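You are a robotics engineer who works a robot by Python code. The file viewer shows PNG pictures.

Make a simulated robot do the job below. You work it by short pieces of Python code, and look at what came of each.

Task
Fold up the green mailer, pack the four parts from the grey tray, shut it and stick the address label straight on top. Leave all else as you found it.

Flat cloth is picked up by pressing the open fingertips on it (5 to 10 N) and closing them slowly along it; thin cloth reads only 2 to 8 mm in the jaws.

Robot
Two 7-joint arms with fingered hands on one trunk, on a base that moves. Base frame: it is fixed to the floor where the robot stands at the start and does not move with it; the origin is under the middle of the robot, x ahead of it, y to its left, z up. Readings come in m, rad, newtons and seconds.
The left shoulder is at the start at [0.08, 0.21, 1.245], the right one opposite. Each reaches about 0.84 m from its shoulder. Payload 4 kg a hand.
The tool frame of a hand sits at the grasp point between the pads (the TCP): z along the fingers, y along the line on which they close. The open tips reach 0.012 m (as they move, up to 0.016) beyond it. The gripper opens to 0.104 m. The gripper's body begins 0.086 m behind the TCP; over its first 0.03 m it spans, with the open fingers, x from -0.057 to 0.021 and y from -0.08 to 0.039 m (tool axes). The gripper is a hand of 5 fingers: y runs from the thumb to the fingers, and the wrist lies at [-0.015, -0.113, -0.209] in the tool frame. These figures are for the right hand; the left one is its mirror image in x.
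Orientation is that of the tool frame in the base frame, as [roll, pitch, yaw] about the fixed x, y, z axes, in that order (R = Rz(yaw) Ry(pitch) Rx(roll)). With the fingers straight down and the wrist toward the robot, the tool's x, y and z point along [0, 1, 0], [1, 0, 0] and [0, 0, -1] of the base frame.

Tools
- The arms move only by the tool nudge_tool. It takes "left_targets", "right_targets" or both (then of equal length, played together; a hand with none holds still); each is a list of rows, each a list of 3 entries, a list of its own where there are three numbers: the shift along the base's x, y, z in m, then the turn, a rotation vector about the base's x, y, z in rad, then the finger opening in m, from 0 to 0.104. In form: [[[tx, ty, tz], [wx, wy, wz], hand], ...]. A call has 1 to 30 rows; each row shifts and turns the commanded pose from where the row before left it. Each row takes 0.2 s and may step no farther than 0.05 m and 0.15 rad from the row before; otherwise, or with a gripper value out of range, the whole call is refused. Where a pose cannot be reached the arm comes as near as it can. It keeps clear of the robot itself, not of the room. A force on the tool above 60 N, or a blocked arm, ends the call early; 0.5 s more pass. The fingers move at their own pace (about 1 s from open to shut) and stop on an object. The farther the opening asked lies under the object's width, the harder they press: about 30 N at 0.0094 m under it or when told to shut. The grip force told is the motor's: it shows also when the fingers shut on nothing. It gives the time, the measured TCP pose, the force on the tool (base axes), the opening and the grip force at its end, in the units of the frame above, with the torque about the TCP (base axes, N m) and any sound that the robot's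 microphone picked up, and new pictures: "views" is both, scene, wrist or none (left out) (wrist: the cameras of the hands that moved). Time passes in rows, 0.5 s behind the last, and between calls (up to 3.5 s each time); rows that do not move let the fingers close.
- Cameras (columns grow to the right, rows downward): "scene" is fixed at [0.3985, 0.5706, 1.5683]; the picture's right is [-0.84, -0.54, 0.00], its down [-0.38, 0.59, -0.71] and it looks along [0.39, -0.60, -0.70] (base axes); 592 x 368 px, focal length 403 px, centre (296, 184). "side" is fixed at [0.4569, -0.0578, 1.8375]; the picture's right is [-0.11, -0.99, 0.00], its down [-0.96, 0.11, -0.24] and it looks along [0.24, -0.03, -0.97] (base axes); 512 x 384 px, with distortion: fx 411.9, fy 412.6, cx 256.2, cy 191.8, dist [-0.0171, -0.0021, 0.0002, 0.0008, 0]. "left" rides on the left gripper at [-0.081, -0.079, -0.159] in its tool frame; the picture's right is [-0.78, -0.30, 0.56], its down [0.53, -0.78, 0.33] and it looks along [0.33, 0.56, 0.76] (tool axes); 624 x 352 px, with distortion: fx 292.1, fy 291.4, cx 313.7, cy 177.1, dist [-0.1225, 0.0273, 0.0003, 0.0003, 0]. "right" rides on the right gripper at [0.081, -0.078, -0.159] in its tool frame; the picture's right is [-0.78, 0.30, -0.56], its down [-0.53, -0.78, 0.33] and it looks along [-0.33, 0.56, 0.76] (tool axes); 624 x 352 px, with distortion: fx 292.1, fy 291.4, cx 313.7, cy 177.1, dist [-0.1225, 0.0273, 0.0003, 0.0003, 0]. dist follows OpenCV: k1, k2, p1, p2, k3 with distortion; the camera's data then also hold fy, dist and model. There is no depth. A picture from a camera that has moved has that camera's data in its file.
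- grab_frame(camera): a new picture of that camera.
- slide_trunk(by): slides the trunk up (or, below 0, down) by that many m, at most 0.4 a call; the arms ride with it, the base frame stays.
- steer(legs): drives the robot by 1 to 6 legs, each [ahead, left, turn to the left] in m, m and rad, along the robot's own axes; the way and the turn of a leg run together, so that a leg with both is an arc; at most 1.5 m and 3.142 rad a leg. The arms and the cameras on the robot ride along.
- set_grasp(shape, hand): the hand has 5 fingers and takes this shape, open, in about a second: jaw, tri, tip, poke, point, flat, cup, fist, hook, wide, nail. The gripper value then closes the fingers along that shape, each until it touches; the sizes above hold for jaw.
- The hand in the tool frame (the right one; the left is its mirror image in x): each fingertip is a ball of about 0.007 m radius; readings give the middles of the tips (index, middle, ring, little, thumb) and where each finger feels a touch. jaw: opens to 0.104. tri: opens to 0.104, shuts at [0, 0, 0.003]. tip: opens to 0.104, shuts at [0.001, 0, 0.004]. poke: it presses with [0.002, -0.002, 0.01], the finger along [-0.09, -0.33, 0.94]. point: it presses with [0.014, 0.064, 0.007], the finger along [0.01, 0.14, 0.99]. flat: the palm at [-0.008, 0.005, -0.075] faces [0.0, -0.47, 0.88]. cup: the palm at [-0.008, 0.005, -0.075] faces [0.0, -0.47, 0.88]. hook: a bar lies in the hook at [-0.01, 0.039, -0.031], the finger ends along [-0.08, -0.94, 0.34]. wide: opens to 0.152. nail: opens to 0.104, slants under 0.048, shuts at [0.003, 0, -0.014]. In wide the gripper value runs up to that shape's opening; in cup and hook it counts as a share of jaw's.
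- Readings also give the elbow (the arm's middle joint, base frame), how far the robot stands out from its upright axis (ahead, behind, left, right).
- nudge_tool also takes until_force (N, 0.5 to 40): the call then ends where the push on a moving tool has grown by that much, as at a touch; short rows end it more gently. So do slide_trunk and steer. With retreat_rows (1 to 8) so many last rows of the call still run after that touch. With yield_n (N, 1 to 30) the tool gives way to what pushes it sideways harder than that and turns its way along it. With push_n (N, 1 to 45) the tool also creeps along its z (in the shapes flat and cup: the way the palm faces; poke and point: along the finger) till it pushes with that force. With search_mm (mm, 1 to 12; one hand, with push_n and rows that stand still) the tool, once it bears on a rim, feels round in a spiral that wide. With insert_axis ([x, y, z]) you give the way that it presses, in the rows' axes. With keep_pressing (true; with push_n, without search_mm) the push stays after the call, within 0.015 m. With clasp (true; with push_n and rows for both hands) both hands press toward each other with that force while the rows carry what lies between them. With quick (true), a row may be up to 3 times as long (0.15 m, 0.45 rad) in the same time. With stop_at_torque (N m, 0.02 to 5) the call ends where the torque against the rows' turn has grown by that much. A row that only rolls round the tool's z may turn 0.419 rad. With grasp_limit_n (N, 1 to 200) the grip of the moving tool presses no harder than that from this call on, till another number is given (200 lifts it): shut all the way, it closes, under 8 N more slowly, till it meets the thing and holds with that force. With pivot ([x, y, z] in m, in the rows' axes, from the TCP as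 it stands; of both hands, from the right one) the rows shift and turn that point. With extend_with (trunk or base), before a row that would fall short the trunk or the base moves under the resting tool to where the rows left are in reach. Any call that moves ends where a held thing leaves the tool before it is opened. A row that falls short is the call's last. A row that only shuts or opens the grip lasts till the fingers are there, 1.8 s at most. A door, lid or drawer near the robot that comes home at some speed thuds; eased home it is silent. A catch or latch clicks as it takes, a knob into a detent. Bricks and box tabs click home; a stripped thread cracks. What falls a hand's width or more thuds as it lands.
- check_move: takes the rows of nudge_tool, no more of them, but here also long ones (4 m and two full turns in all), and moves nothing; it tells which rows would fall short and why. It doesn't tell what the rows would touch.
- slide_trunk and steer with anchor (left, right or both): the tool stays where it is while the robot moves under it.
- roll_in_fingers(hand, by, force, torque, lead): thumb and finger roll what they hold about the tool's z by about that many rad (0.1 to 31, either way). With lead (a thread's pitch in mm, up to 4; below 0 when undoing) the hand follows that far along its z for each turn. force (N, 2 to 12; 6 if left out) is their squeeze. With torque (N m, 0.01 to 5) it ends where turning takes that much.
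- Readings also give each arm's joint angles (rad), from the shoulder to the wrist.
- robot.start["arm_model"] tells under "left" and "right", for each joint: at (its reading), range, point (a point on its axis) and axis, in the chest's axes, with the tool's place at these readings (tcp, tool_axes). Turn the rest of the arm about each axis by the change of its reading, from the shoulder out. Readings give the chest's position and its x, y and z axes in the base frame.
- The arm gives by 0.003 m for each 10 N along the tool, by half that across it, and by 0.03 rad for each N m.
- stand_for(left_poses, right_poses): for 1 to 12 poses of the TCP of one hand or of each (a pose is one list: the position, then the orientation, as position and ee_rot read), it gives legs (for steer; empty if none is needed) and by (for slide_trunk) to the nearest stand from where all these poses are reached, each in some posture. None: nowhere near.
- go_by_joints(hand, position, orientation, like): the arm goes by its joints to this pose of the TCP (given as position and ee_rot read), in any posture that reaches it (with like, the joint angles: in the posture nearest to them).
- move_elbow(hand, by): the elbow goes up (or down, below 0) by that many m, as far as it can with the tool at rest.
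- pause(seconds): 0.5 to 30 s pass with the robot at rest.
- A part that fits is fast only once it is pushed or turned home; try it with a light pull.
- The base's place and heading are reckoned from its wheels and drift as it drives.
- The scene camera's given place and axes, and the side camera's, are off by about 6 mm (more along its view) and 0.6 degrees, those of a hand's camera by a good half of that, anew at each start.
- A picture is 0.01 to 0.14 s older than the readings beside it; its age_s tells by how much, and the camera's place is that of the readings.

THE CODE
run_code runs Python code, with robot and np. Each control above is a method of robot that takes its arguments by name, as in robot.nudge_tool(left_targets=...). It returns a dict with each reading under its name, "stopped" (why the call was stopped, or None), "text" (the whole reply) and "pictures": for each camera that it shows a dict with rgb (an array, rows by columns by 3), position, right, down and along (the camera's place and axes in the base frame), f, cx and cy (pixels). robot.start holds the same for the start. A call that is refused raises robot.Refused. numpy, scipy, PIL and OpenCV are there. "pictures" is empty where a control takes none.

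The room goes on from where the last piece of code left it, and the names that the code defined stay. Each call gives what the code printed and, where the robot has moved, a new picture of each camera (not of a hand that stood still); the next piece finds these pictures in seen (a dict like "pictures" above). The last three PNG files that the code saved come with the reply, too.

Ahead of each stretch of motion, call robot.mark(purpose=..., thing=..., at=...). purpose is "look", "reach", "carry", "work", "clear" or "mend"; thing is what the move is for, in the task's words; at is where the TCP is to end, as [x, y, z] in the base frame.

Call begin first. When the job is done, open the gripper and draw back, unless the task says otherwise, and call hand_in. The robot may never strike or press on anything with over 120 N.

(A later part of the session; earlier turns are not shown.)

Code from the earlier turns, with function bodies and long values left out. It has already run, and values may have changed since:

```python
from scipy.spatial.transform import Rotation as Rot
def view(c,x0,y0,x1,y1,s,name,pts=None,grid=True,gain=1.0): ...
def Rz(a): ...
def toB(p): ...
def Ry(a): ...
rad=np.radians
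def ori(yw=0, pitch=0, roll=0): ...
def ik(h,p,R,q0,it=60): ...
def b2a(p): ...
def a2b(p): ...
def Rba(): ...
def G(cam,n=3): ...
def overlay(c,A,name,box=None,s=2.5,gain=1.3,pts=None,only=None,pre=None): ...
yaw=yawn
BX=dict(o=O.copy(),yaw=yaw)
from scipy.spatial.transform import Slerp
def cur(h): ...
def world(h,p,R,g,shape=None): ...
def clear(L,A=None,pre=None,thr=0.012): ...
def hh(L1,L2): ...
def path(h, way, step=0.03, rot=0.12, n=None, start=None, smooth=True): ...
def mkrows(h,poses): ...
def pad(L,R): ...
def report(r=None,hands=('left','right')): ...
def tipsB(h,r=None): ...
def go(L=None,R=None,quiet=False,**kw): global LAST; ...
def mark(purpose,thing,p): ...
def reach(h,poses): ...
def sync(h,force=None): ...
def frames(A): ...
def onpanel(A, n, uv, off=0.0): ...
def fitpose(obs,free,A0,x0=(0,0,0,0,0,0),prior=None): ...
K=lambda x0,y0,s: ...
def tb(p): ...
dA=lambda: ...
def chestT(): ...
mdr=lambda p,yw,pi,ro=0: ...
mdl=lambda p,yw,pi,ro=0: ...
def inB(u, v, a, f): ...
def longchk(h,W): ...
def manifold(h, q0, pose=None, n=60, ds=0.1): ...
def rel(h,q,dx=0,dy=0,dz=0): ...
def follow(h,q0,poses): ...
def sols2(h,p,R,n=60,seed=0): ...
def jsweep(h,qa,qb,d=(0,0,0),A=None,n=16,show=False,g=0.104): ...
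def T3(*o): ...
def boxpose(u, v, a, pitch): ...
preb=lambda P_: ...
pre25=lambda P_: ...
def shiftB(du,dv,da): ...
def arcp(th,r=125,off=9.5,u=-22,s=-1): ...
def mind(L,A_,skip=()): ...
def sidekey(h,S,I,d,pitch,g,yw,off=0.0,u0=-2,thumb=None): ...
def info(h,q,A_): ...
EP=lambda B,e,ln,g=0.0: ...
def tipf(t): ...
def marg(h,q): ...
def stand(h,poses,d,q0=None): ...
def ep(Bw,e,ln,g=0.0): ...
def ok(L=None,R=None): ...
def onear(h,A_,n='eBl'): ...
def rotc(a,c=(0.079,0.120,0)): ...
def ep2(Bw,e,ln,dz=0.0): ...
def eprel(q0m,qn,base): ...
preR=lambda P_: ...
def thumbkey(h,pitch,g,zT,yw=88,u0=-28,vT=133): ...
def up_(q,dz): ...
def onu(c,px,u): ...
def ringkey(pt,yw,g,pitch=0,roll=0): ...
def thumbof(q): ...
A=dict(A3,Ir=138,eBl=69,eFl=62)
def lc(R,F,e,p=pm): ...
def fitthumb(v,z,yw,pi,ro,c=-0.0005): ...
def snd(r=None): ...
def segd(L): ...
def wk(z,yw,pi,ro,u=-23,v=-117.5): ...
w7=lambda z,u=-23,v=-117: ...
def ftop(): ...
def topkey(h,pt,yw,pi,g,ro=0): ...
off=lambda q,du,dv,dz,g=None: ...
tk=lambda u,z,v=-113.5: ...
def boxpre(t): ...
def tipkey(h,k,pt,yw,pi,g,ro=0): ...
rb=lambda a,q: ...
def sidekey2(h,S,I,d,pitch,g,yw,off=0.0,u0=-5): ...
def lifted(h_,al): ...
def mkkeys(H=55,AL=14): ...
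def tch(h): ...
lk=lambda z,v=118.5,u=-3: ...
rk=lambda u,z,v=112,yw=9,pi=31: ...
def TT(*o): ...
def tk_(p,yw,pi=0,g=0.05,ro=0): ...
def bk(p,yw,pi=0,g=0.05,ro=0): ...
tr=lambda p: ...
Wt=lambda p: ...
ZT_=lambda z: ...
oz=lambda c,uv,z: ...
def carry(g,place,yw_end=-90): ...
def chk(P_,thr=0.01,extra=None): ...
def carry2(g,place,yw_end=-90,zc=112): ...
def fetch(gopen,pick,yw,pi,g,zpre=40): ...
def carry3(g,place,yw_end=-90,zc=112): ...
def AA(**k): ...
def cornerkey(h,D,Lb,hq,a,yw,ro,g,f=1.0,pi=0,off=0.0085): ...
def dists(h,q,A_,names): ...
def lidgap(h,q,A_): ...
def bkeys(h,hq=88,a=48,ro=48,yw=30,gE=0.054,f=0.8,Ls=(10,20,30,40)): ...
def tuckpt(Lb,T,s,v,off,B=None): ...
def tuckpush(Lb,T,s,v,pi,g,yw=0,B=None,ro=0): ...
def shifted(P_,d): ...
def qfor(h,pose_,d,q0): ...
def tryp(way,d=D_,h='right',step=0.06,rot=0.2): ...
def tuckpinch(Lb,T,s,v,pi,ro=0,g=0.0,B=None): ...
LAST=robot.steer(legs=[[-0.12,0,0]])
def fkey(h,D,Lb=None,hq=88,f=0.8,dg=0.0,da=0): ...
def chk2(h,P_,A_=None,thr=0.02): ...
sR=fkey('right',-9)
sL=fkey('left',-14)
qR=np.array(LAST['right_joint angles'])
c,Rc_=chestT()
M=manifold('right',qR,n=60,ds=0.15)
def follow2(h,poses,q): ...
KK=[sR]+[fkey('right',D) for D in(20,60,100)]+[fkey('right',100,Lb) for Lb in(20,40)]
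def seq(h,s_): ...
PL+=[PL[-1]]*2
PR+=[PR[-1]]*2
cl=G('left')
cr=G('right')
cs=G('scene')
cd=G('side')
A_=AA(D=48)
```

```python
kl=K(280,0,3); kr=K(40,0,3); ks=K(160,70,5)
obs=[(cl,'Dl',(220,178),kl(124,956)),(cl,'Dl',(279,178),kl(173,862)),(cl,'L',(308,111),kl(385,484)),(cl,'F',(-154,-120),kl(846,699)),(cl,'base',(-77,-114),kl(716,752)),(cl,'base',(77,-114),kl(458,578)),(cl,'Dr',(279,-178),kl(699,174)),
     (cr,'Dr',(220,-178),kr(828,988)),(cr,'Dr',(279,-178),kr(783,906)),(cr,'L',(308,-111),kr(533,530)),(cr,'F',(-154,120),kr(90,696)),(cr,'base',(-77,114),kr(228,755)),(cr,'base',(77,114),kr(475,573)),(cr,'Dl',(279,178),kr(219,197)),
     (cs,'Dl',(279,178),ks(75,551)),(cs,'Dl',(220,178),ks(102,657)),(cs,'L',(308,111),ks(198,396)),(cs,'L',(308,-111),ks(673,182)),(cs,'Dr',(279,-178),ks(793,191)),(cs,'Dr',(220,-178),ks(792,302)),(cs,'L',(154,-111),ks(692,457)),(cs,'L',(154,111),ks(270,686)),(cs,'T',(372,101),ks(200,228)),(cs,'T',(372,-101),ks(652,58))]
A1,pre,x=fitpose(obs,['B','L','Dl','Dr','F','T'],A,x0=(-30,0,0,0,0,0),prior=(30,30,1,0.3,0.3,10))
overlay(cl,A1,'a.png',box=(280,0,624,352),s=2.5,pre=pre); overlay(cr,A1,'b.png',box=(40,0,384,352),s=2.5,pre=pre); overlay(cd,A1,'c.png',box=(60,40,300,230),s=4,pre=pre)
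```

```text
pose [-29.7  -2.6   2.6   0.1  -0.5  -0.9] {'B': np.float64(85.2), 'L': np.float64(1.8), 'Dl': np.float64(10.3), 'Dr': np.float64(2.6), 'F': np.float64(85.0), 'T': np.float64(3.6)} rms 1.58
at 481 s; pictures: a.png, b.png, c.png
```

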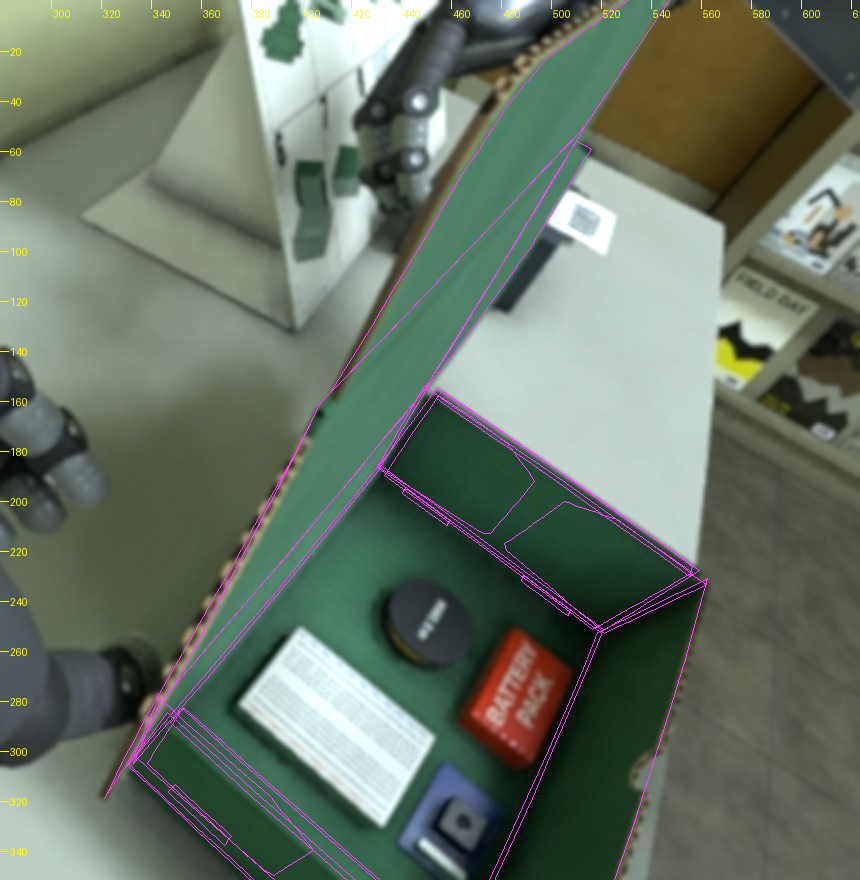

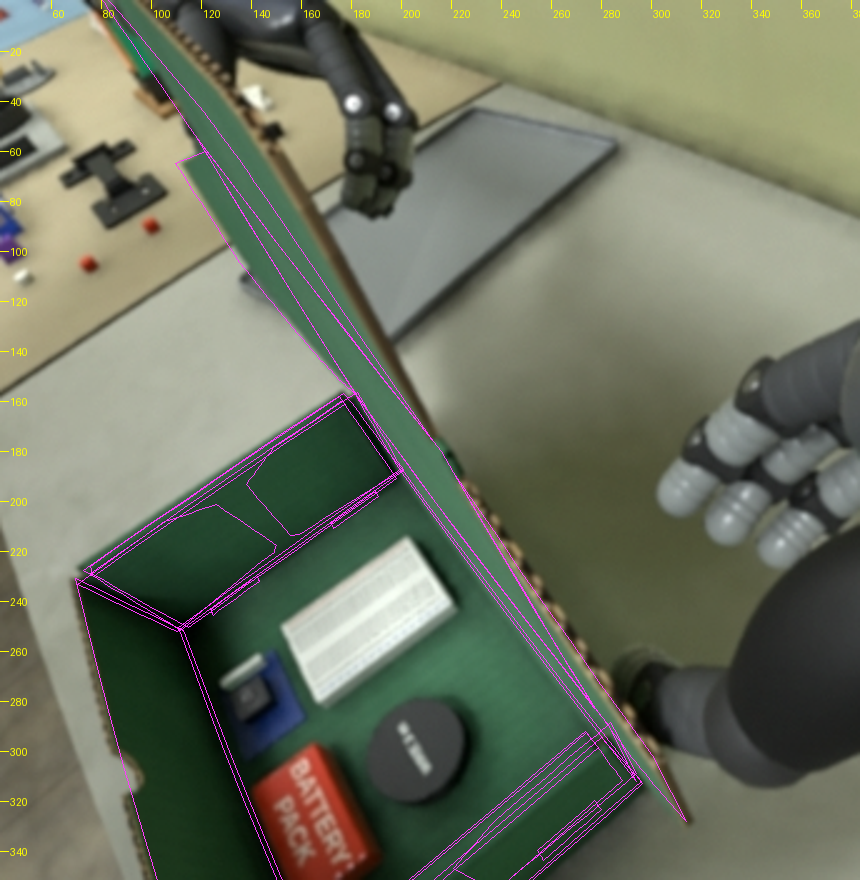

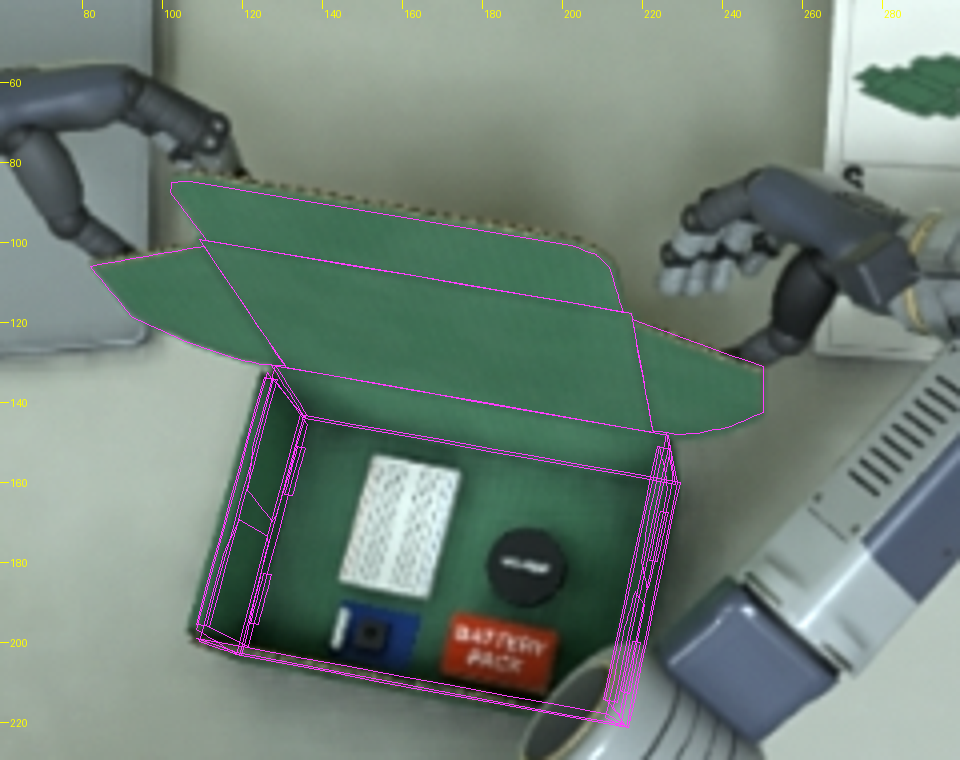

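```python
shiftB(x[0],x[1],x[5]); A.update(B=85.5,L=0.5,Dl=10,Dr=2,F=85,T=2); L0=A['L']
report()
def inpanel(n,p,A_):
    M=frames(A_)[n]; q=(p-M[:3,3])@M[:3,:3]; return np.round([(q[0]-0.154)*1000,(abs(q[1])-0.111)*1000,(-q[2]-0.0025)*1000],1)
print('thumbs (h,a,off)',inpanel('Dl',tipsB('left')[4],A),inpanel('Dr',tipsB('right')[4],A))
def lidgap(h,q,A_):
    L=world(h,*q); m=L[:,4]<4; M=frames(A_)['L']; X=(L[m,:3]-M[:3,3])@M[:3,:3]
    dv=np.maximum(np.abs(X[:,1])-0.111,0); dn=-X[:,2]-0.0025
    return (np.where(dn>0,np.hypot(dv,dn),np.where(dv>0,dv,dn))-L[m,3]).min()
def okey(h,D,a=None,hq=None,want=0.0015,Lb=None,yw=None,ro=None):
    xs=[0,20,45,70,90,110,130,150,165,175]; I=lambda ys:float(np.interp(D,xs,ys)); Lb=L0 if Lb is None else Lb
    a=a or I([50,52,54,54,52,50,46,42,40,39]); hq=hq or I([90,92,97,102,106,109,111,112,112,112])
    yw=I([32,32,31,30,30,28,22,14,8,5]) if yw is None else yw; ro=I([44,44,46,50,54,57,60,62,62,62]) if ro is None else ro
    f=lambda g:lidgap(h,cornerkey(h,D,Lb,hq,a,yw,ro,g),AA(D=D,L=Lb))-want
    gs=np.arange(0.0,0.1,0.001); g=next((g for g in gs if f(g)>=0),0.1)
    if D<75: g=max(g,I([.038,.040,.046,.052,0,0,0,0,0,0]))
    return cornerkey(h,D,Lb,hq,a,yw,ro,g)
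Ds=[20,35,50,65,80,95,110,125,140,155,168,176]
KL=[okey('left',D) for D in Ds]
for D,q in zip(Ds,KL): print(D,np.round(q[0]*1000),round(q[2],3),dists('left',q,AA(Dl=D),['L','Dl','T']))
print(reach('left',KL), stand('left',KL[::3],(0,0,0))[0])
```

```text
box [ 5.8  4.6 -1. ] -5.3
t 481.0 stopped None {'left_mean force': [0.21, 0.18, 0.25], 'right_mean force': [0.45, -0.05, -0.27], 'right_touch': [None, None, None, None, [0.0025, -0.0348, 0.0045]]}
  left p [115.5 143.2 166.1] err [ 0.8 -1.2 -0.6] 0.4deg F [-0.4  0.1 -0.9] gap 0.0381 grip 0.0 elbow z 0.30
  right p [ 119.3 -134.5  167.7] err [0.2 1.1 1. ] 0.1deg F [ 0.6 -0.7 -0.2] gap 0.0377 grip 0.2 elbow z 0.23
thumbs (h,a,off) [89.9 42.8  7.8] [92.7 36.4  4.3]
20 [107. 150. 168.] 0.04 {'L': 'index 34 thumb 44 middle 45', 'Dl': 'thumb 1 index 34 middle 44', 'T': 'index 62 thumb 74 middle 79'}
35 [ 95. 146. 172.] 0.044 {'L': 'index 23 middle 34 thumb 45', 'Dl': 'thumb 2 index 23 middle 34', 'T': 'index 51 middle 69 thumb 72'}
50 [ 85. 139. 176.] 0.047 {'L': 'index 11 middle 22 ring 36', 'Dl': 'thumb 2 index 11 middle 22', 'T': 'index 40 middle 58 palm 62'}
65 [ 77. 128. 179.] 0.051 {'L': 'index 4 middle 11 ring 23', 'Dl': 'thumb 2 index 4 middle 10', 'T': 'index 31 middle 49 palm 52'}
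80 [ 75. 113. 182.] 0.058 {'L': 'index 4 middle 11 ring 18', 'Dl': 'thumb 3 middle 13 index 15', 'T': 'index 26 palm 41 middle 44'}
95 [ 74. 100. 185.] 0.059 {'L': 'index 4 middle 10 ring 17', 'Dl': 'thumb 3 ring 19 index 22', 'T': 'index 23 palm 33 thumb 35'}
110 [ 75.  88. 187.] 0.056 {'L': 'index 5 middle 10 ring 17', 'Dl': 'thumb 3 index 23 little 25', 'T': 'index 23 thumb 25 palm 28'}
125 [ 78.  82. 188.] 0.046 {'L': 'index 4 middle 9 ring 15', 'Dl': 'thumb 3 little 22 index 23', 'T': 'thumb 21 index 24 palm 27'}
140 [ 82.  78. 188.] 0.035 {'L': 'index 5 middle 8 ring 13', 'Dl': 'thumb 3 little 18 ring 23', 'T': 'thumb 19 index 26 palm 27'}
155 [ 86.  76. 188.] 0.023 {'L': 'index 4 middle 7 ring 10', 'Dl': 'thumb 3 little 13 ring 17', 'T': 'thumb 19 index 26 palm 28'}
168 [ 90.  75. 188.] 0.014 {'L': 'index 5 middle 7 thumb 7', 'Dl': 'thumb 3 little 10 index 11', 'T': 'thumb 17 index 27 palm 28'}
176 [ 93.  74. 187.] 0.008 {'L': 'thumb 2 index 5 middle 6', 'Dl': 'thumb 3 index 5 middle 6', 'T': 'thumb 16 index 27 palm 28'}
['every row is in reach'] [(np.float64(0.71), 4), (np.float64(0.86), 6), (np.float64(0.89), 5), (np.float64(1.11), 4)]
at 481 s; pictures: scene, side
```

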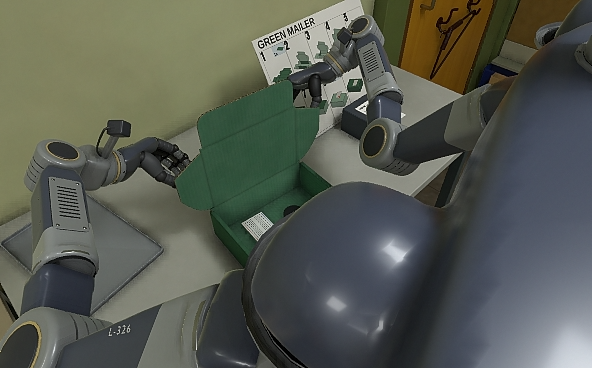

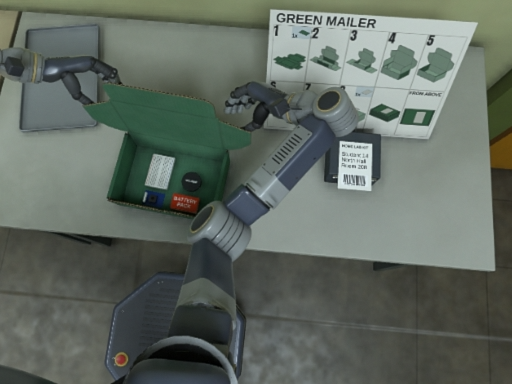

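```python
sync('left',[0,0,0]); sync('right',[0,0,0])
p,R=cur('right'); g=0.038
def rkey(D,a,off,hq=96,yw=31,ro=44,g=0.038): return cornerkey('right',D,L0,hq,a,yw,ro,g,off=off)
PR=[rkey(0,48,9,94),rkey(0,64,9.0/1000*1000,95),rkey(0,73,6,96)] if False else [rkey(0,48,0.009,94),rkey(0,64,0.009,95),rkey(0,72.5,0.0065),rkey(0,73.2,0.0038)]
PL=[okey('left',10,a=49),okey('left',12,a=54),okey('left',20,a=55)]+[okey('left',D) for D in (30,42,54,66,78,90,101,112)]
PL+=[PL[-1]]*2
print(clear(world('right',*PR[-1]),A,thr=0.03)); ok(PL,PR)
mark('work','left dust flap',PL[-1][0])
go(PL,PR); print(tch('left'),tch('right'))
cl=G('left'); cr=G('right'); cs=G('scene'); cd=G('side')
A_=AA(Dl=112); overlay(cl,A_,'a.png',s=1.6); overlay(cr,A_,'b.png',s=1.6); overlay(cd,A_,'c.png',box=(60,40,300,230),s=4)
```

```text
{'Dr': 'thumb 1'}
t 483.8 stopped None {'left_mean force': [-0.13, -0.13, 0.0], 'right_mean force': [0.2, 0.34, 0.38]}
  left p [ 76.1  89.9 188.3] err [0.3 2.8 1. ] 0.4deg F [ 0.2 -0.  -0.6] gap 0.0556 grip 0.1 elbow z 0.27
  right p [ 121.6 -173.6  169.8] err [ 1.  -1.5 -1.1] 0.4deg F [0.9 0.4 0.8] gap 0.0387 grip 0.0 elbow z 0.24
[] []
at 484 s; pictures: scene, right, left, side, a.png, b.png, c.png
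```

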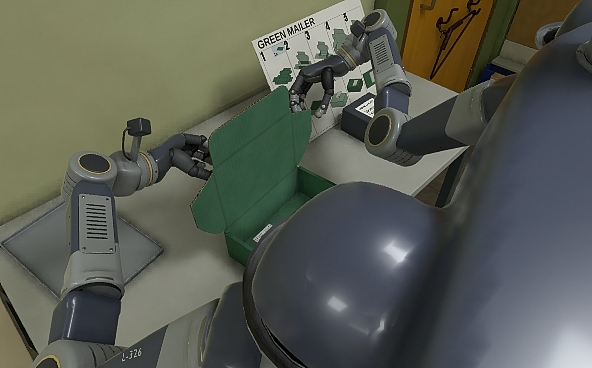

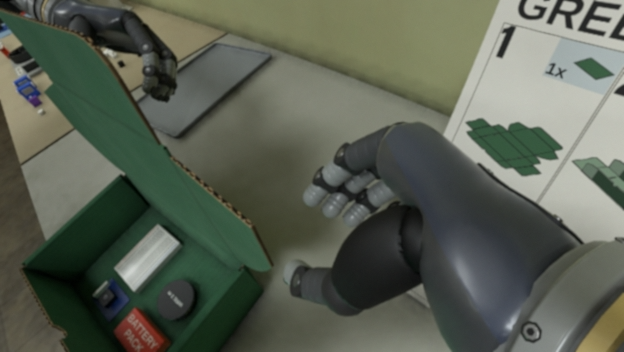

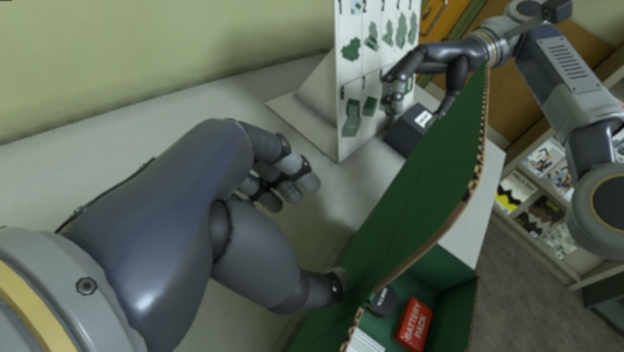

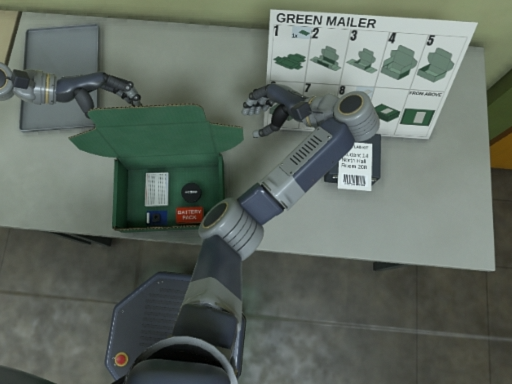

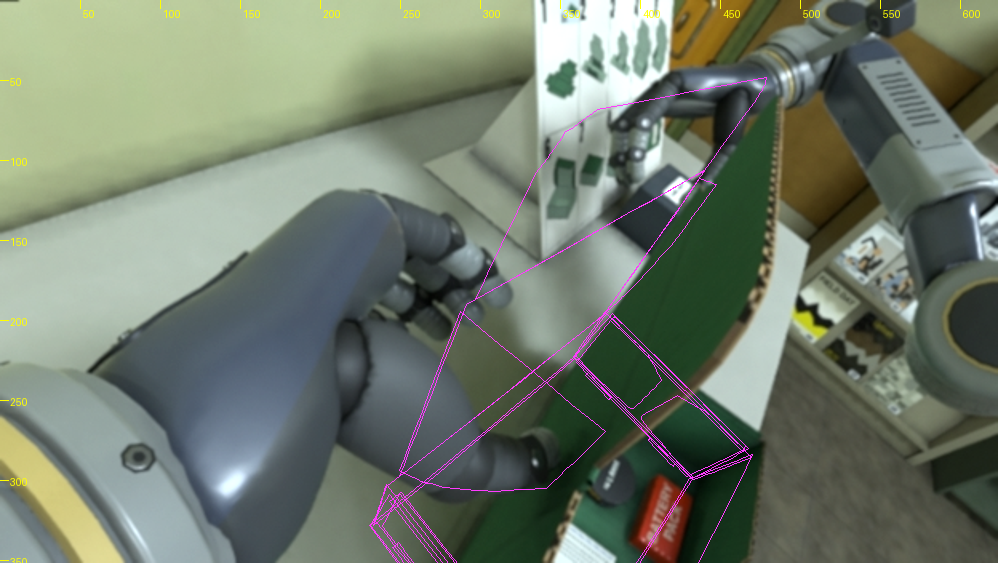

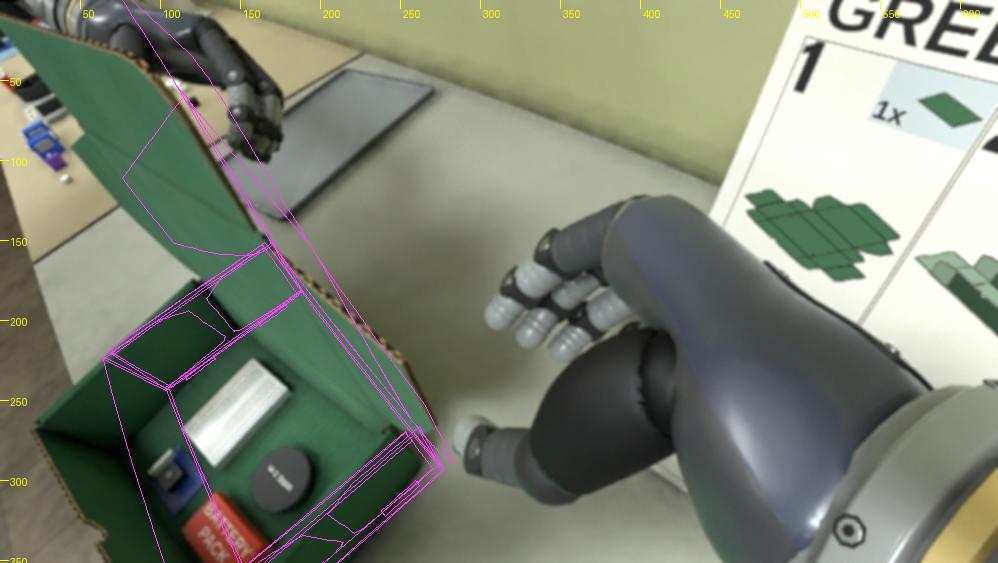

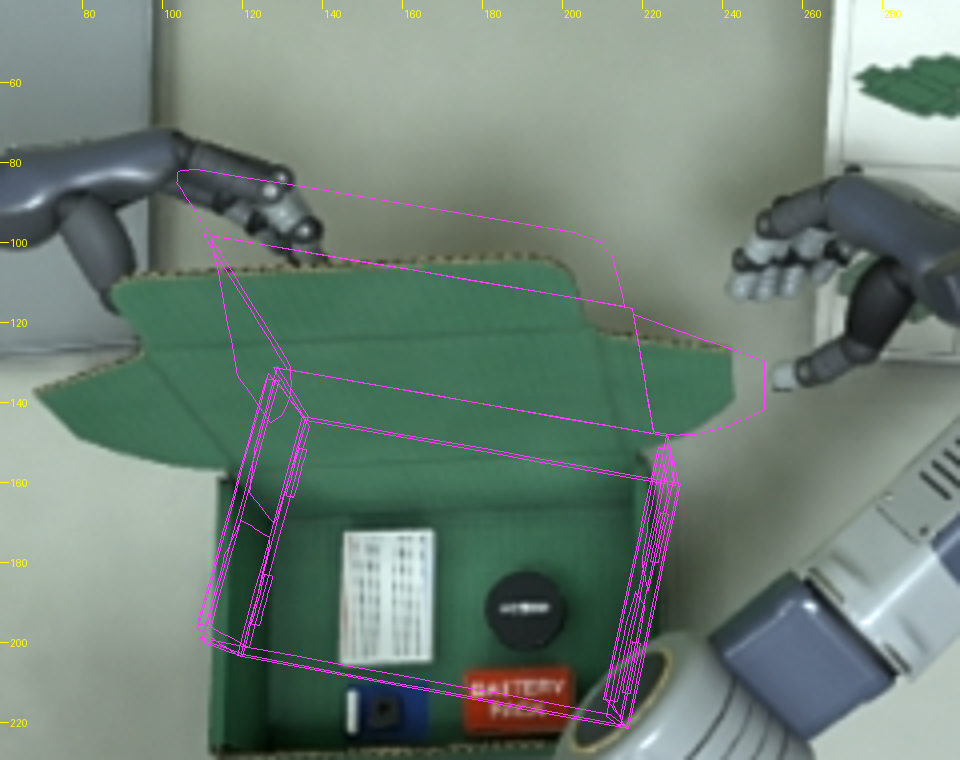

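```python
view(cd,50,85,270,245,4.5,'a.png',gain=1.3); view(cr,0,0,344,352,3,'b.png',gain=1.3); view(cs,170,70,350,290,5,'c.png',gain=1.3)
```

```text
at 484 s; pictures: a.png, b.png, c.png
```

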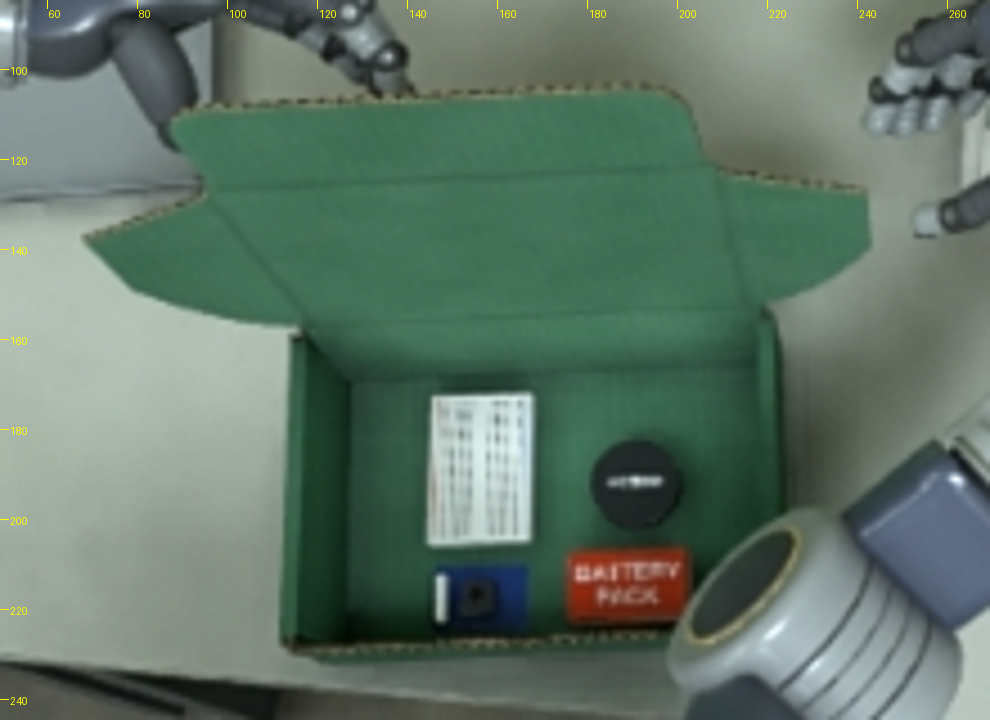

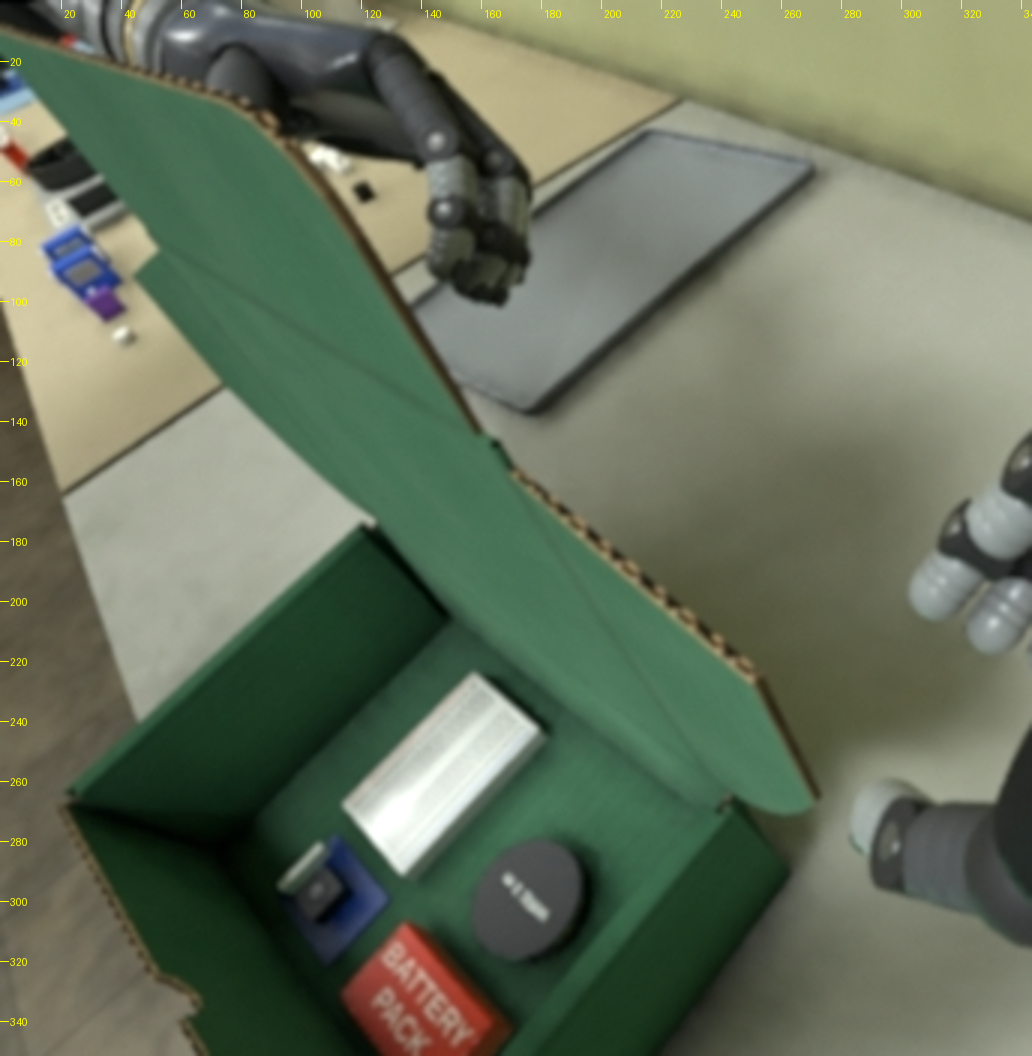

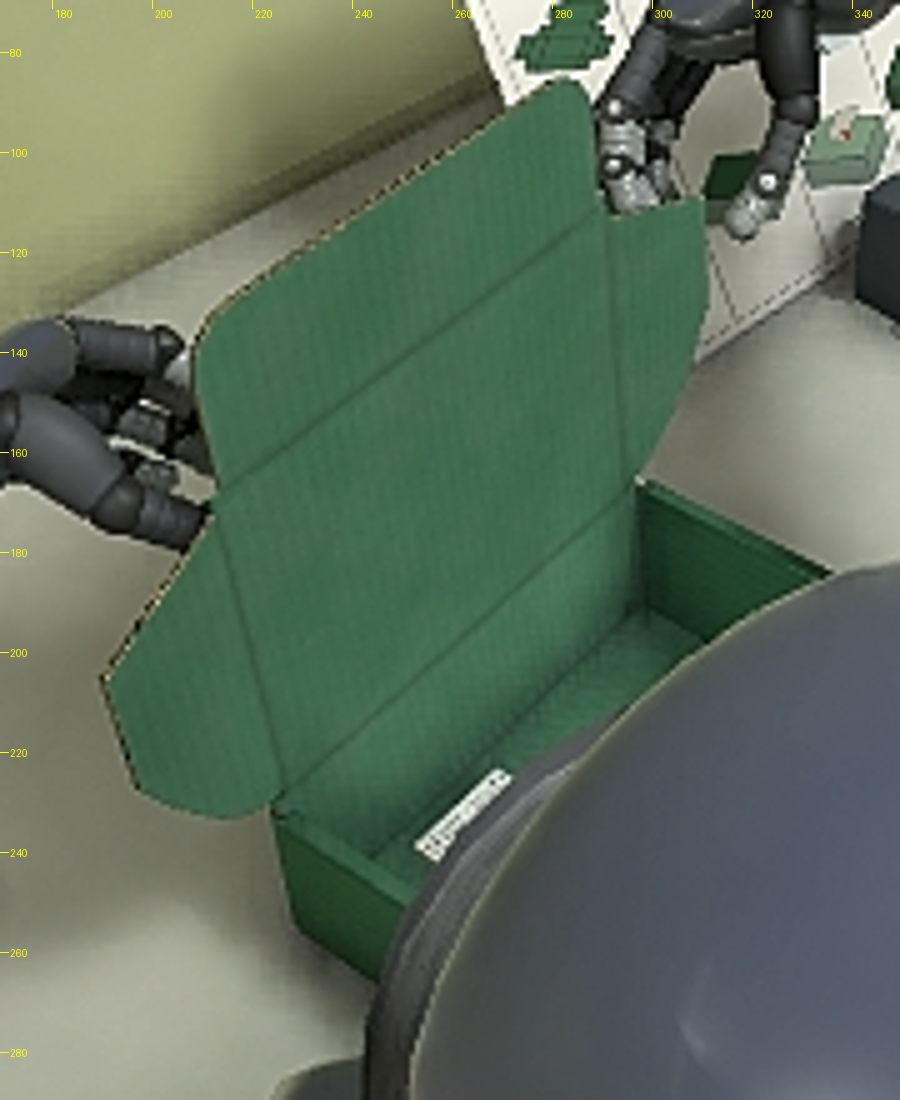

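```python
kd=K(50,85,4.5); kr=K(0,0,3); ks=K(170,70,5)
obs=[(cd,'Dl',(279,178),kd(84,238)),(cd,'Dl',(220,178),kd(132,289)),(cd,'L',(308,111),kd(202,190)),(cd,'L',(308,-111),kd(716,164)),(cd,'Dr',(279,-178),kd(865,190)),(cd,'Dr',(220,-178),kd(871,244)),(cd,'F',(-154,120),kd(283,647)),(cd,'base',(77,114),kd(351,383)),
     (cr,'Dr',(220,-178),kr(817,797)),(cr,'Dr',(279,-178),kr(757,677)),(cr,'L',(308,-111),kr(492,439)),(cr,'F',(-154,120),kr(63,807)),(cr,'base',(77,114),kr(452,617)),(cr,'Dl',(279,178),kr(134,275)),(cr,'L',(308,111),kr(160,247)),
     (cs,'Dl',(279,178),ks(104,679)),(cs,'Dl',(220,178),ks(139,791)),(cs,'L',(308,111),ks(211,502)),(cs,'L',(308,-111),ks(604,209)),(cs,'Dr',(279,-178),ks(702,198)),(cs,'Dr',(220,-178),ks(709,302)),(cs,'L',(154,-111),ks(630,484)),(cs,'L',(154,111),ks(286,792)),(cs,'T',(372,101),ks(203,325)),(cs,'T',(372,-101),ks(580,84))]
A1,pre,x=fitpose(obs,['B','L','Dl','Dr','F','T'],A,x0=(-30,0,0,0,0,10),prior=(30,30,1,0.3,0.3,10))
overlay(cl,A1,'a.png',box=(240,0,624,352),s=2.3,pre=pre); overlay(cr,A1,'b.png',box=(0,0,384,352),s=2.3,pre=pre); overlay(cd,A1,'c.png',box=(50,85,270,245),s=4,pre=pre)
```

```text
pose [-39.4  -7.    2.2   0.1  -0.1  13.2] {'B': np.float64(83.6), 'L': np.float64(2.0), 'Dl': np.float64(6.5), 'Dr': np.float64(0.4), 'F': np.float64(86.0), 'T': np.float64(3.8)} rms 1.1
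at 484 s; pictures: a.png, b.png, c.png
```

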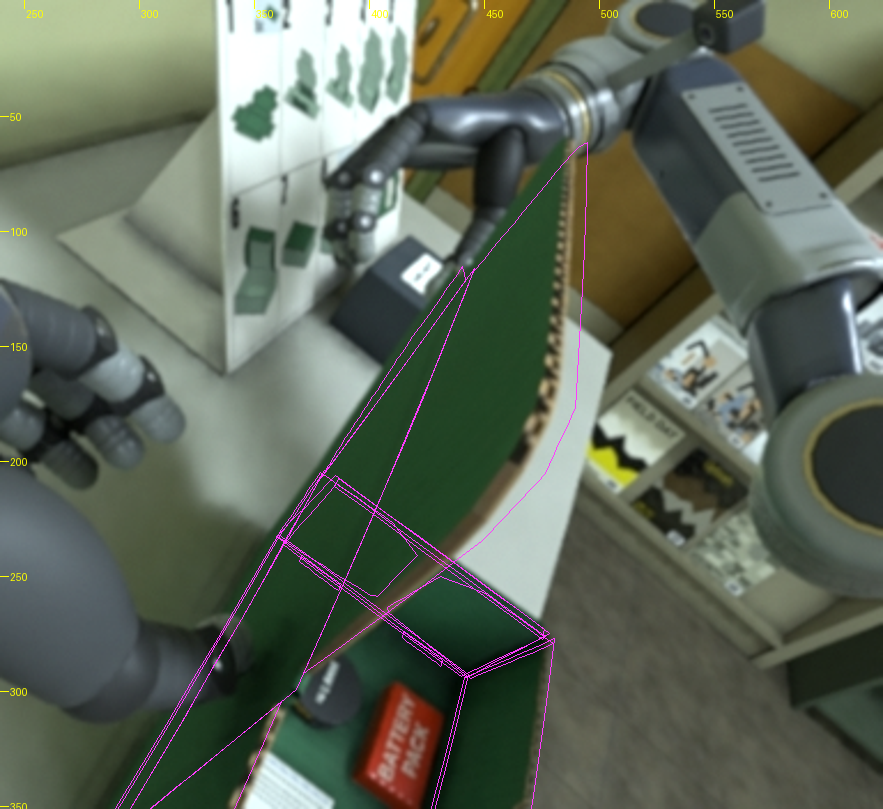

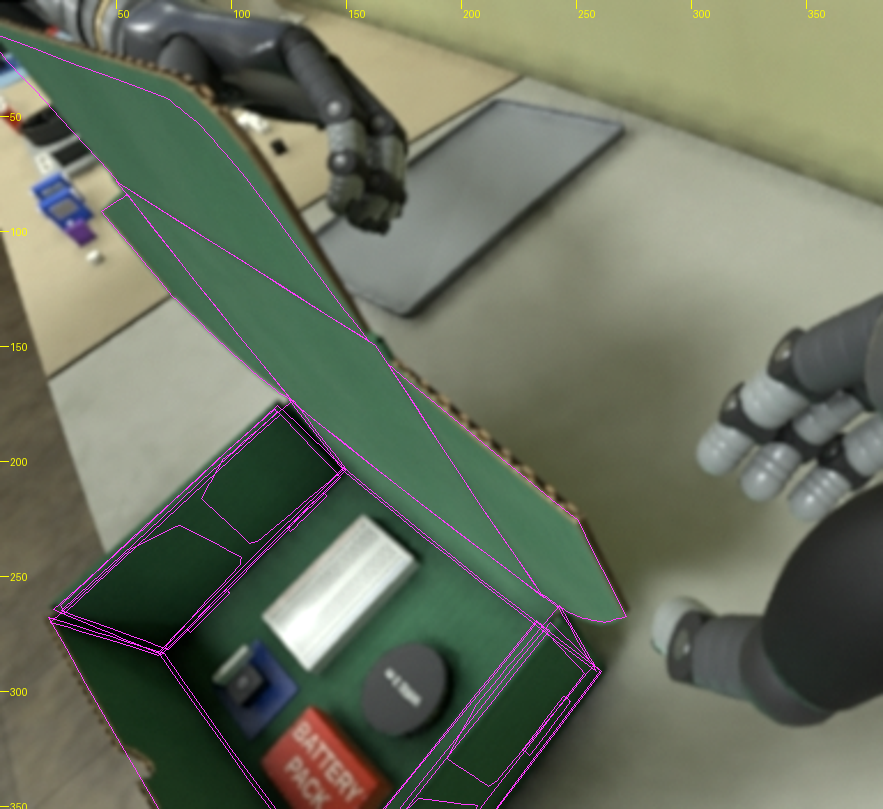

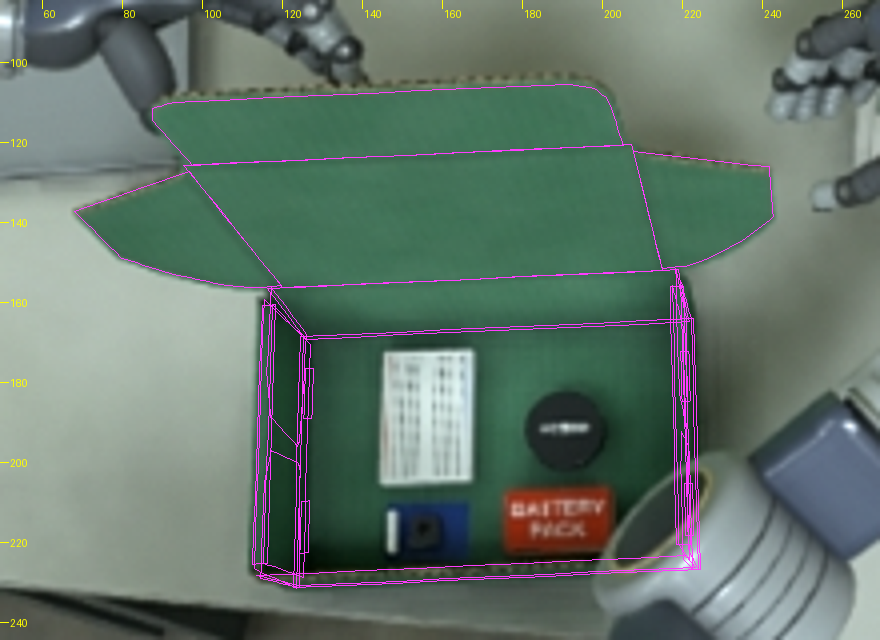

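```python
shiftB(x[0],x[1],x[5]); A.update(B=84.5,L=1.0,Dl=6.5,Dr=0.4,F=86,T=2); L0=A['L']
def flapkey(h,D,Lb=None,pi=0,ro=15,g=0.0,hq=119,a=33,up=0,B=None):
    s=1 if h=='left' else -1; Lb=L0 if Lb is None else Lb; A_=AA(D=D,L=Lb)
    if B is not None: A_['B']=B
    pt=onpanel(A_,'D'+h[0],((154+hq+up)/1000,s*(111+a)/1000),-0.0012)
    R=Ry(-rad(A_['B']+Lb-90))@ori(s*D,pi,-s*ro)
    return (pt-R@[0,0,0.0035],R,g)
gR=flapkey('right',A['Dr'],g=0.036); gL=flapkey('left',A['Dl'],g=0.036)
pR,RR=cur('right'); pL,RL_=cur('left'); print(np.round(pR*1000),np.round(pL*1000),np.round(gR[0]*1000),np.round(gL[0]*1000))
wR=[(gR[0]+[0.004,-0.052,-0.004],Slerp([0,1],Rot.from_matrix([RR,gR[1]]))(0.6).as_matrix(),0.042),(gR[0]+[0,-0.022,0.002],gR[1],0.04),gR]
sl=Slerp([0,1],Rot.from_matrix([RL_,gL[1]]))
wL=[(pL+[0.008,0.025,0.008],RL_,0.05),(np.array([gL[0][0]+0.04,gL[0][1]+0.0,gL[0][2]+0.042]),sl(0.35).as_matrix(),0.042),(gL[0]+[0.008,0.008,0.044],sl(0.8).as_matrix(),0.04),(gL[0]+[0.001,0.004,0.022],gL[1],0.038),gL]
PL=path('left',wL,step=0.025,rot=0.11); PR=path('right',wR,step=0.025,rot=0.11,n=len(PL))
chk2('left',PL,thr=0.016); chk2('right',PR,thr=0.016)
# box slide back to table (22,15,0)
B_now=(toB(BX['o'])*1000,np.degrees(BX['yaw']-yaw)); print(B_now)
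def slid(q,t,tg=(22,15,0.0)):
    o=tb((tg[0],tg[1],-1)); da=rad(tg[2])+yaw-BX['yaw']; o=o*[1,1,0]
    return (Rz(da*t)@q[0]+o*t,Rz(da*t)@q[1],q[2])
def twist(h,D0):
    out=[]
    for t in np.linspace(0,1,15)[1:]:
        D=D0+(97-D0)*t; out.append(slid(flapkey(h,D,pi=float(np.interp(D,[35,97],[0,-22]))),min(1,t*1.0)))
    return out
TL=twist('left',A['Dl']); TR=twist('right',A['Dr'])
tilt=lambda h:[slid(flapkey(h,97,Lb,-22),1) for Lb in (8,15,22,29,36,43,50,56)]
print(reach('left',PL[::3]+TL+tilt('left')),reach('right',PR[::3]+TR+tilt('right')))
for i in (4,9,13): print(hh(world('left',*TL[i]),world('right',*TR[i])))
for D,Lb in ((50,1),(97,1),(97,56)):
    q=flapkey('right',D,Lb,float(np.interp(D,[35,97],[0,-22]))); print(D,Lb,clear(world('right',*q),AA(D=D,L=Lb),thr=0.03))
print(stand('left',(TL+tilt('left'))[::3],(0,0,0))[0]); o=stand('right',(TR+tilt('right'))[::3],(0,0,0)); print(o)
```

```text
box [-34.1   1.3  -1. ] 7.9
[ 118. -197.  171.] [134.  65. 187.] [  95. -145.  195.] [ 92. 145. 195.]
   [139.  86. 196.] 0.051 {'L': 'thumb 8', 'Dl': 'thumb 8'}
   [139. 104. 206.] 0.048 {'L': 'thumb 10', 'Dl': 'thumb 8'}
   [136. 120. 218.] 0.046 {'Dl': 'thumb 7'}
   [133. 134. 229.] 0.043 {'Dl': 'thumb 15'}
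   [128. 143. 236.] 0.042 {}
   [122. 147. 238.] 0.041 {}
   [115. 149. 239.] 0.041 {}
   [108. 151. 239.] 0.04 {}
   [101. 152. 237.] 0.04 {}
   [ 97. 151. 229.] 0.039 {}
   [ 94. 148. 215.] 0.038 {}
   [ 92. 145. 195.] 0.036 {}
left 12 ['every row is in reach']
   [ 115. -197.  174.] 0.039 {}
   [ 112. -197.  177.] 0.039 {}
   [ 109. -197.  181.] 0.04 {}
   [ 106. -197.  184.] 0.041 {}
   [ 103. -197.  187.] 0.041 {}
   [ 100. -195.  190.] 0.042 {}
   [  99. -191.  192.] 0.042 {}
   [  98. -184.  194.] 0.041 {}
   [  97. -176.  195.] 0.041 {}
   [  96. -168.  196.] 0.04 {}
   [  95. -157.  196.] 0.038 {}
   [  95. -145.  195.] 0.036 {}
right 12 ['every row is in reach']
(array([-34.1407,   1.2653,  -1.    ]), np.float64(7.90316236990612))
['every row is in reach'] ['every row is in reach']
cam-cam 71
wrist-wrist 55
wrist-wrist 28
50 1 {'L': 'index 20', 'Dr': 'thumb -2'}
97 1 {'L': 'index 19', 'T': 'thumb 25', 'Dr': 'thumb -3'}
97 56 {'F': 'little 13', 'L': 'index 19', 'T': 'thumb 25', 'eFr': 'little 11', 'Dr': 'thumb -3', 'Sr': 'little 9', 'Pr': 'little 10', 'Ir': 'little 9'}
[(np.float64(0.61), 4), (np.float64(0.51), 2), (np.float64(0.42), 6), (np.float64(0.37), 7), (np.float64(0.18), 7), (np.float64(0.0), 6), (np.float64(0.22), 6), (np.float64(0.37), 7)]
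([(np.float64(0.49), 6), (np.float64(0.69), 4), (np.float64(0.76), 4), (np.float64(0.74), 6), (np.float64(0.67), 2), (np.float64(0.65), 1), (np.float64(0.44), 3), (np.float64(0.12), 3)], array([-1.7145,  1.2327,  2.4489,  2.0526,  0.8006, -0.3385, -0.1135]))
at 484 s; pictures: scene, side
```

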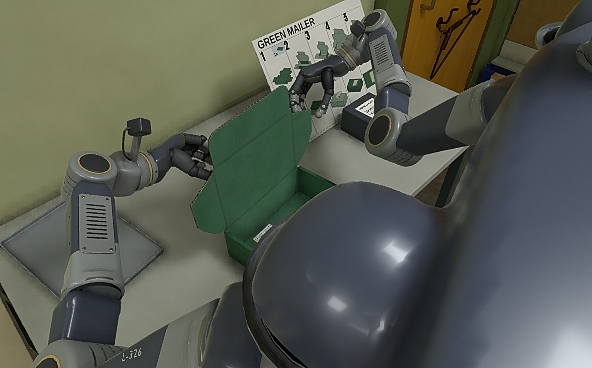

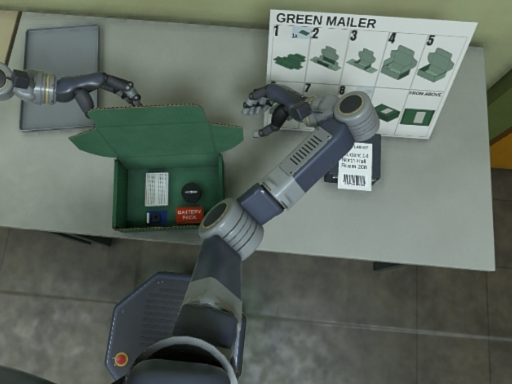

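```python
def both(L,R):
    st=max(1,(max(len(L),len(R))+29)//30); L,R=pad(L,R); L=L[::-1][::st][::-1]; R=R[::-1][::st][::-1]
    t=robot.check_move(left_targets=mkrows('left',L)[0],right_targets=mkrows('right',R)[0])['text'].split('\n')
    return [x[:260] for x in t if 'fingertips at' not in x]
def track(h,poses,q=None,show=True):
    # follow with a small null-space pull to the joint centres
    c,Rc_=chestT(); q=np.array(LAST[h+'_joint angles'] if q is None else q,float); out=[]
    for P_ in poses:
        p=Rc_.T@(b2a(P_[0])-c); R=Rc_.T@Rba()@P_[1]; q,e,pts=ik(h,p,R,q,150)
        if e<2e-3:
            M=manifold(h,q,(p,R),n=2,ds=0.15); q,el=max(M,key=lambda m:min(marg(h,m[0])[0],0.5)-0.05*np.linalg.norm(m[0]-q))
        else: el=pts[3]
        out.append((np.round(q,2),round(e,3),marg(h,q),np.round(a2b(c+Rc_@el)*1000)))
    return out
def plan(h,D0,ro,piE,LE=52):
    o=[flapkey(h,D0,ro=ro)]
    for t in np.linspace(0,1,13)[1:]:
        D=D0+(97-D0)*t; o.append(slid(flapkey(h,D,pi=float(np.interp(D,[25,90],[0,piE])),ro=ro),t))
    return o+[slid(flapkey(h,97,Lb,piE,ro),1) for Lb in np.linspace(L0,LE,8)[1:]]
for ro,piE in ((15,-27),(30,-27),(30,-33)):
    a=plan('left',A['Dl'],ro,piE); b=plan('right',A['Dr'],ro,piE); print('ro',ro,'pi',piE,hh(world('left',*a[12]),world('right',*b[12])),both(PL[::3]+a,PR[::3]+b))
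    for h,P_,P0 in(('left',a,PL),('right',b,PR)):
        o=track(h,P0[::2]+P_)[6:]
        for i in (0,6,12,19): print('   ',h,i,o[i][0],o[i][1],'%.2f/%d'%o[i][2],o[i][3])
```

```text
ro 15 pi -27 wrist-wrist 68 ['every row is in reach']
    left 0 [ 0.74  1.52 -1.68  1.97  0.9  -1.26  1.7 ] 0.0 0.60/4 [-51. 497. 426.]
    left 6 [ 0.42  1.72 -1.77  1.7   1.27 -1.5   2.39] 0.0 0.44/2 [ -8. 412. 487.]
    left 12 [ 0.3   1.43 -1.43  1.41  1.2  -1.82  2.88] 0.0 0.12/7 [  2. 379. 392.]
    left 19 [ 1.23  0.26 -2.24  1.97 -0.77 -1.5   2.92] 0.0 0.08/7 [-261.  397.  152.]
    right 0 [ 0.84  0.85 -0.96  1.72  0.86 -1.51  0.39] 0.0 0.50/6 [-237. -295.  232.]
    right 6 [ 0.78  1.52 -1.6   1.76  1.06 -1.48  1.89] 0.0 0.53/6 [-178. -354.  424.]
    right 12 [ 0.58  1.46 -1.49  1.53  1.24 -1.76  2.75] 0.0 0.25/6 [-133. -314.  404.]
    right 19 [ 1.7   0.52 -2.49  2.13 -0.63 -1.29  2.91] 0.0 0.08/3 [-399. -258.  186.]
ro 30 pi -27 wrist-wrist 34 ['left hand would fall short: row 24 (row 24: joint 7 at its end (1 is at the shoulder); short by 0.013 m and 0.087 rad; another posture of the arm reaches the last pose; with extend_with the robot looks for a place from which the rows are in reach)', 'right hand would fall short: row 24 (row 24: joint 7 at its end (1 is at the shoulder); short by 0.005 m and 0.035 rad; the last pose is in reach with the trunk moved by 0.05 m; with extend_with the robot looks for a place from which the rows are in reach)']
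    left 0 [ 0.95  1.38 -1.71  2.04  0.78 -1.02  1.72] 0.0 0.53/4 [-99. 540. 383.]
    left 6 [ 0.56  1.46 -1.64  1.9   0.87 -1.57  2.55] 0.0 0.43/6 [-23. 451. 406.]
    left 12 [ 0.25  1.16 -1.24  1.58  0.71 -1.99  3.  ] 0.0 0.00/7 [-19. 361. 313.]
    left 19 [ 0.69 -0.66 -1.03  1.85 -1.61 -0.61  3.  ] 0.006 0.00/7 [-449.  250.  193.]
    right 0 [ 0.83  0.72 -0.76  1.64  0.99 -1.5   0.29] 0.0 0.50/6 [-251. -267.  204.]
    right 6 [ 0.91  1.01 -1.31  1.92  0.62 -1.58  1.73] 0.0 0.42/6 [-237. -331.  273.]
    right 12 [ 0.57  1.19 -1.33  1.72  0.78 -1.92  2.88] 0.0 0.09/6 [-147. -298.  321.]
    right 19 [ 1.83  0.4  -2.57  2.05 -0.83 -1.21  3.  ] 0.04 0.00/3 [-406. -222.  168.]
ro 30 pi -33 wrist-wrist 77 ['left hand would fall short: row 23, 24 (row 23: joint 7 at its end (1 is at the shoulder); short by 0.004 m and 0.035 rad; another posture of the arm reaches the last pose; with extend_with the robot looks for a place from which the rows are in reach)']
    left 0 [ 0.95  1.38 -1.71  2.04  0.78 -1.02  1.72] 0.0 0.53/4 [-99. 540. 383.]
    left 6 [ 0.58  1.46 -1.63  1.89  0.9  -1.55  2.53] 0.0 0.46/6 [-26. 457. 405.]
    left 12 [ 0.28  1.05 -1.12  1.63  0.63 -1.98  2.95] 0.0 0.03/6 [-36. 366. 282.]
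    left 19 [ 0.7  -0.72 -0.91  1.88 -1.57 -0.4   3.  ] 0.001 0.00/7 [-471.  215.  222.]
    right 0 [ 0.83  0.72 -0.76  1.64  0.99 -1.5   0.29] 0.0 0.50/6 [-251. -267.  204.]
    right 6 [ 0.91  1.02 -1.3   1.9   0.67 -1.58  1.73] 0.0 0.42/6 [-236. -333.  276.]
    right 12 [ 0.62  1.1  -1.25  1.75  0.75 -1.89  2.84] 0.0 0.12/6 [-165. -300.  297.]
    right 19 [ 1.87  0.46 -2.57  2.08 -0.75 -1.1   3.  ] 0.043 0.00/1 [-417. -233.  177.]
at 484 s; pictures: scene, side
```

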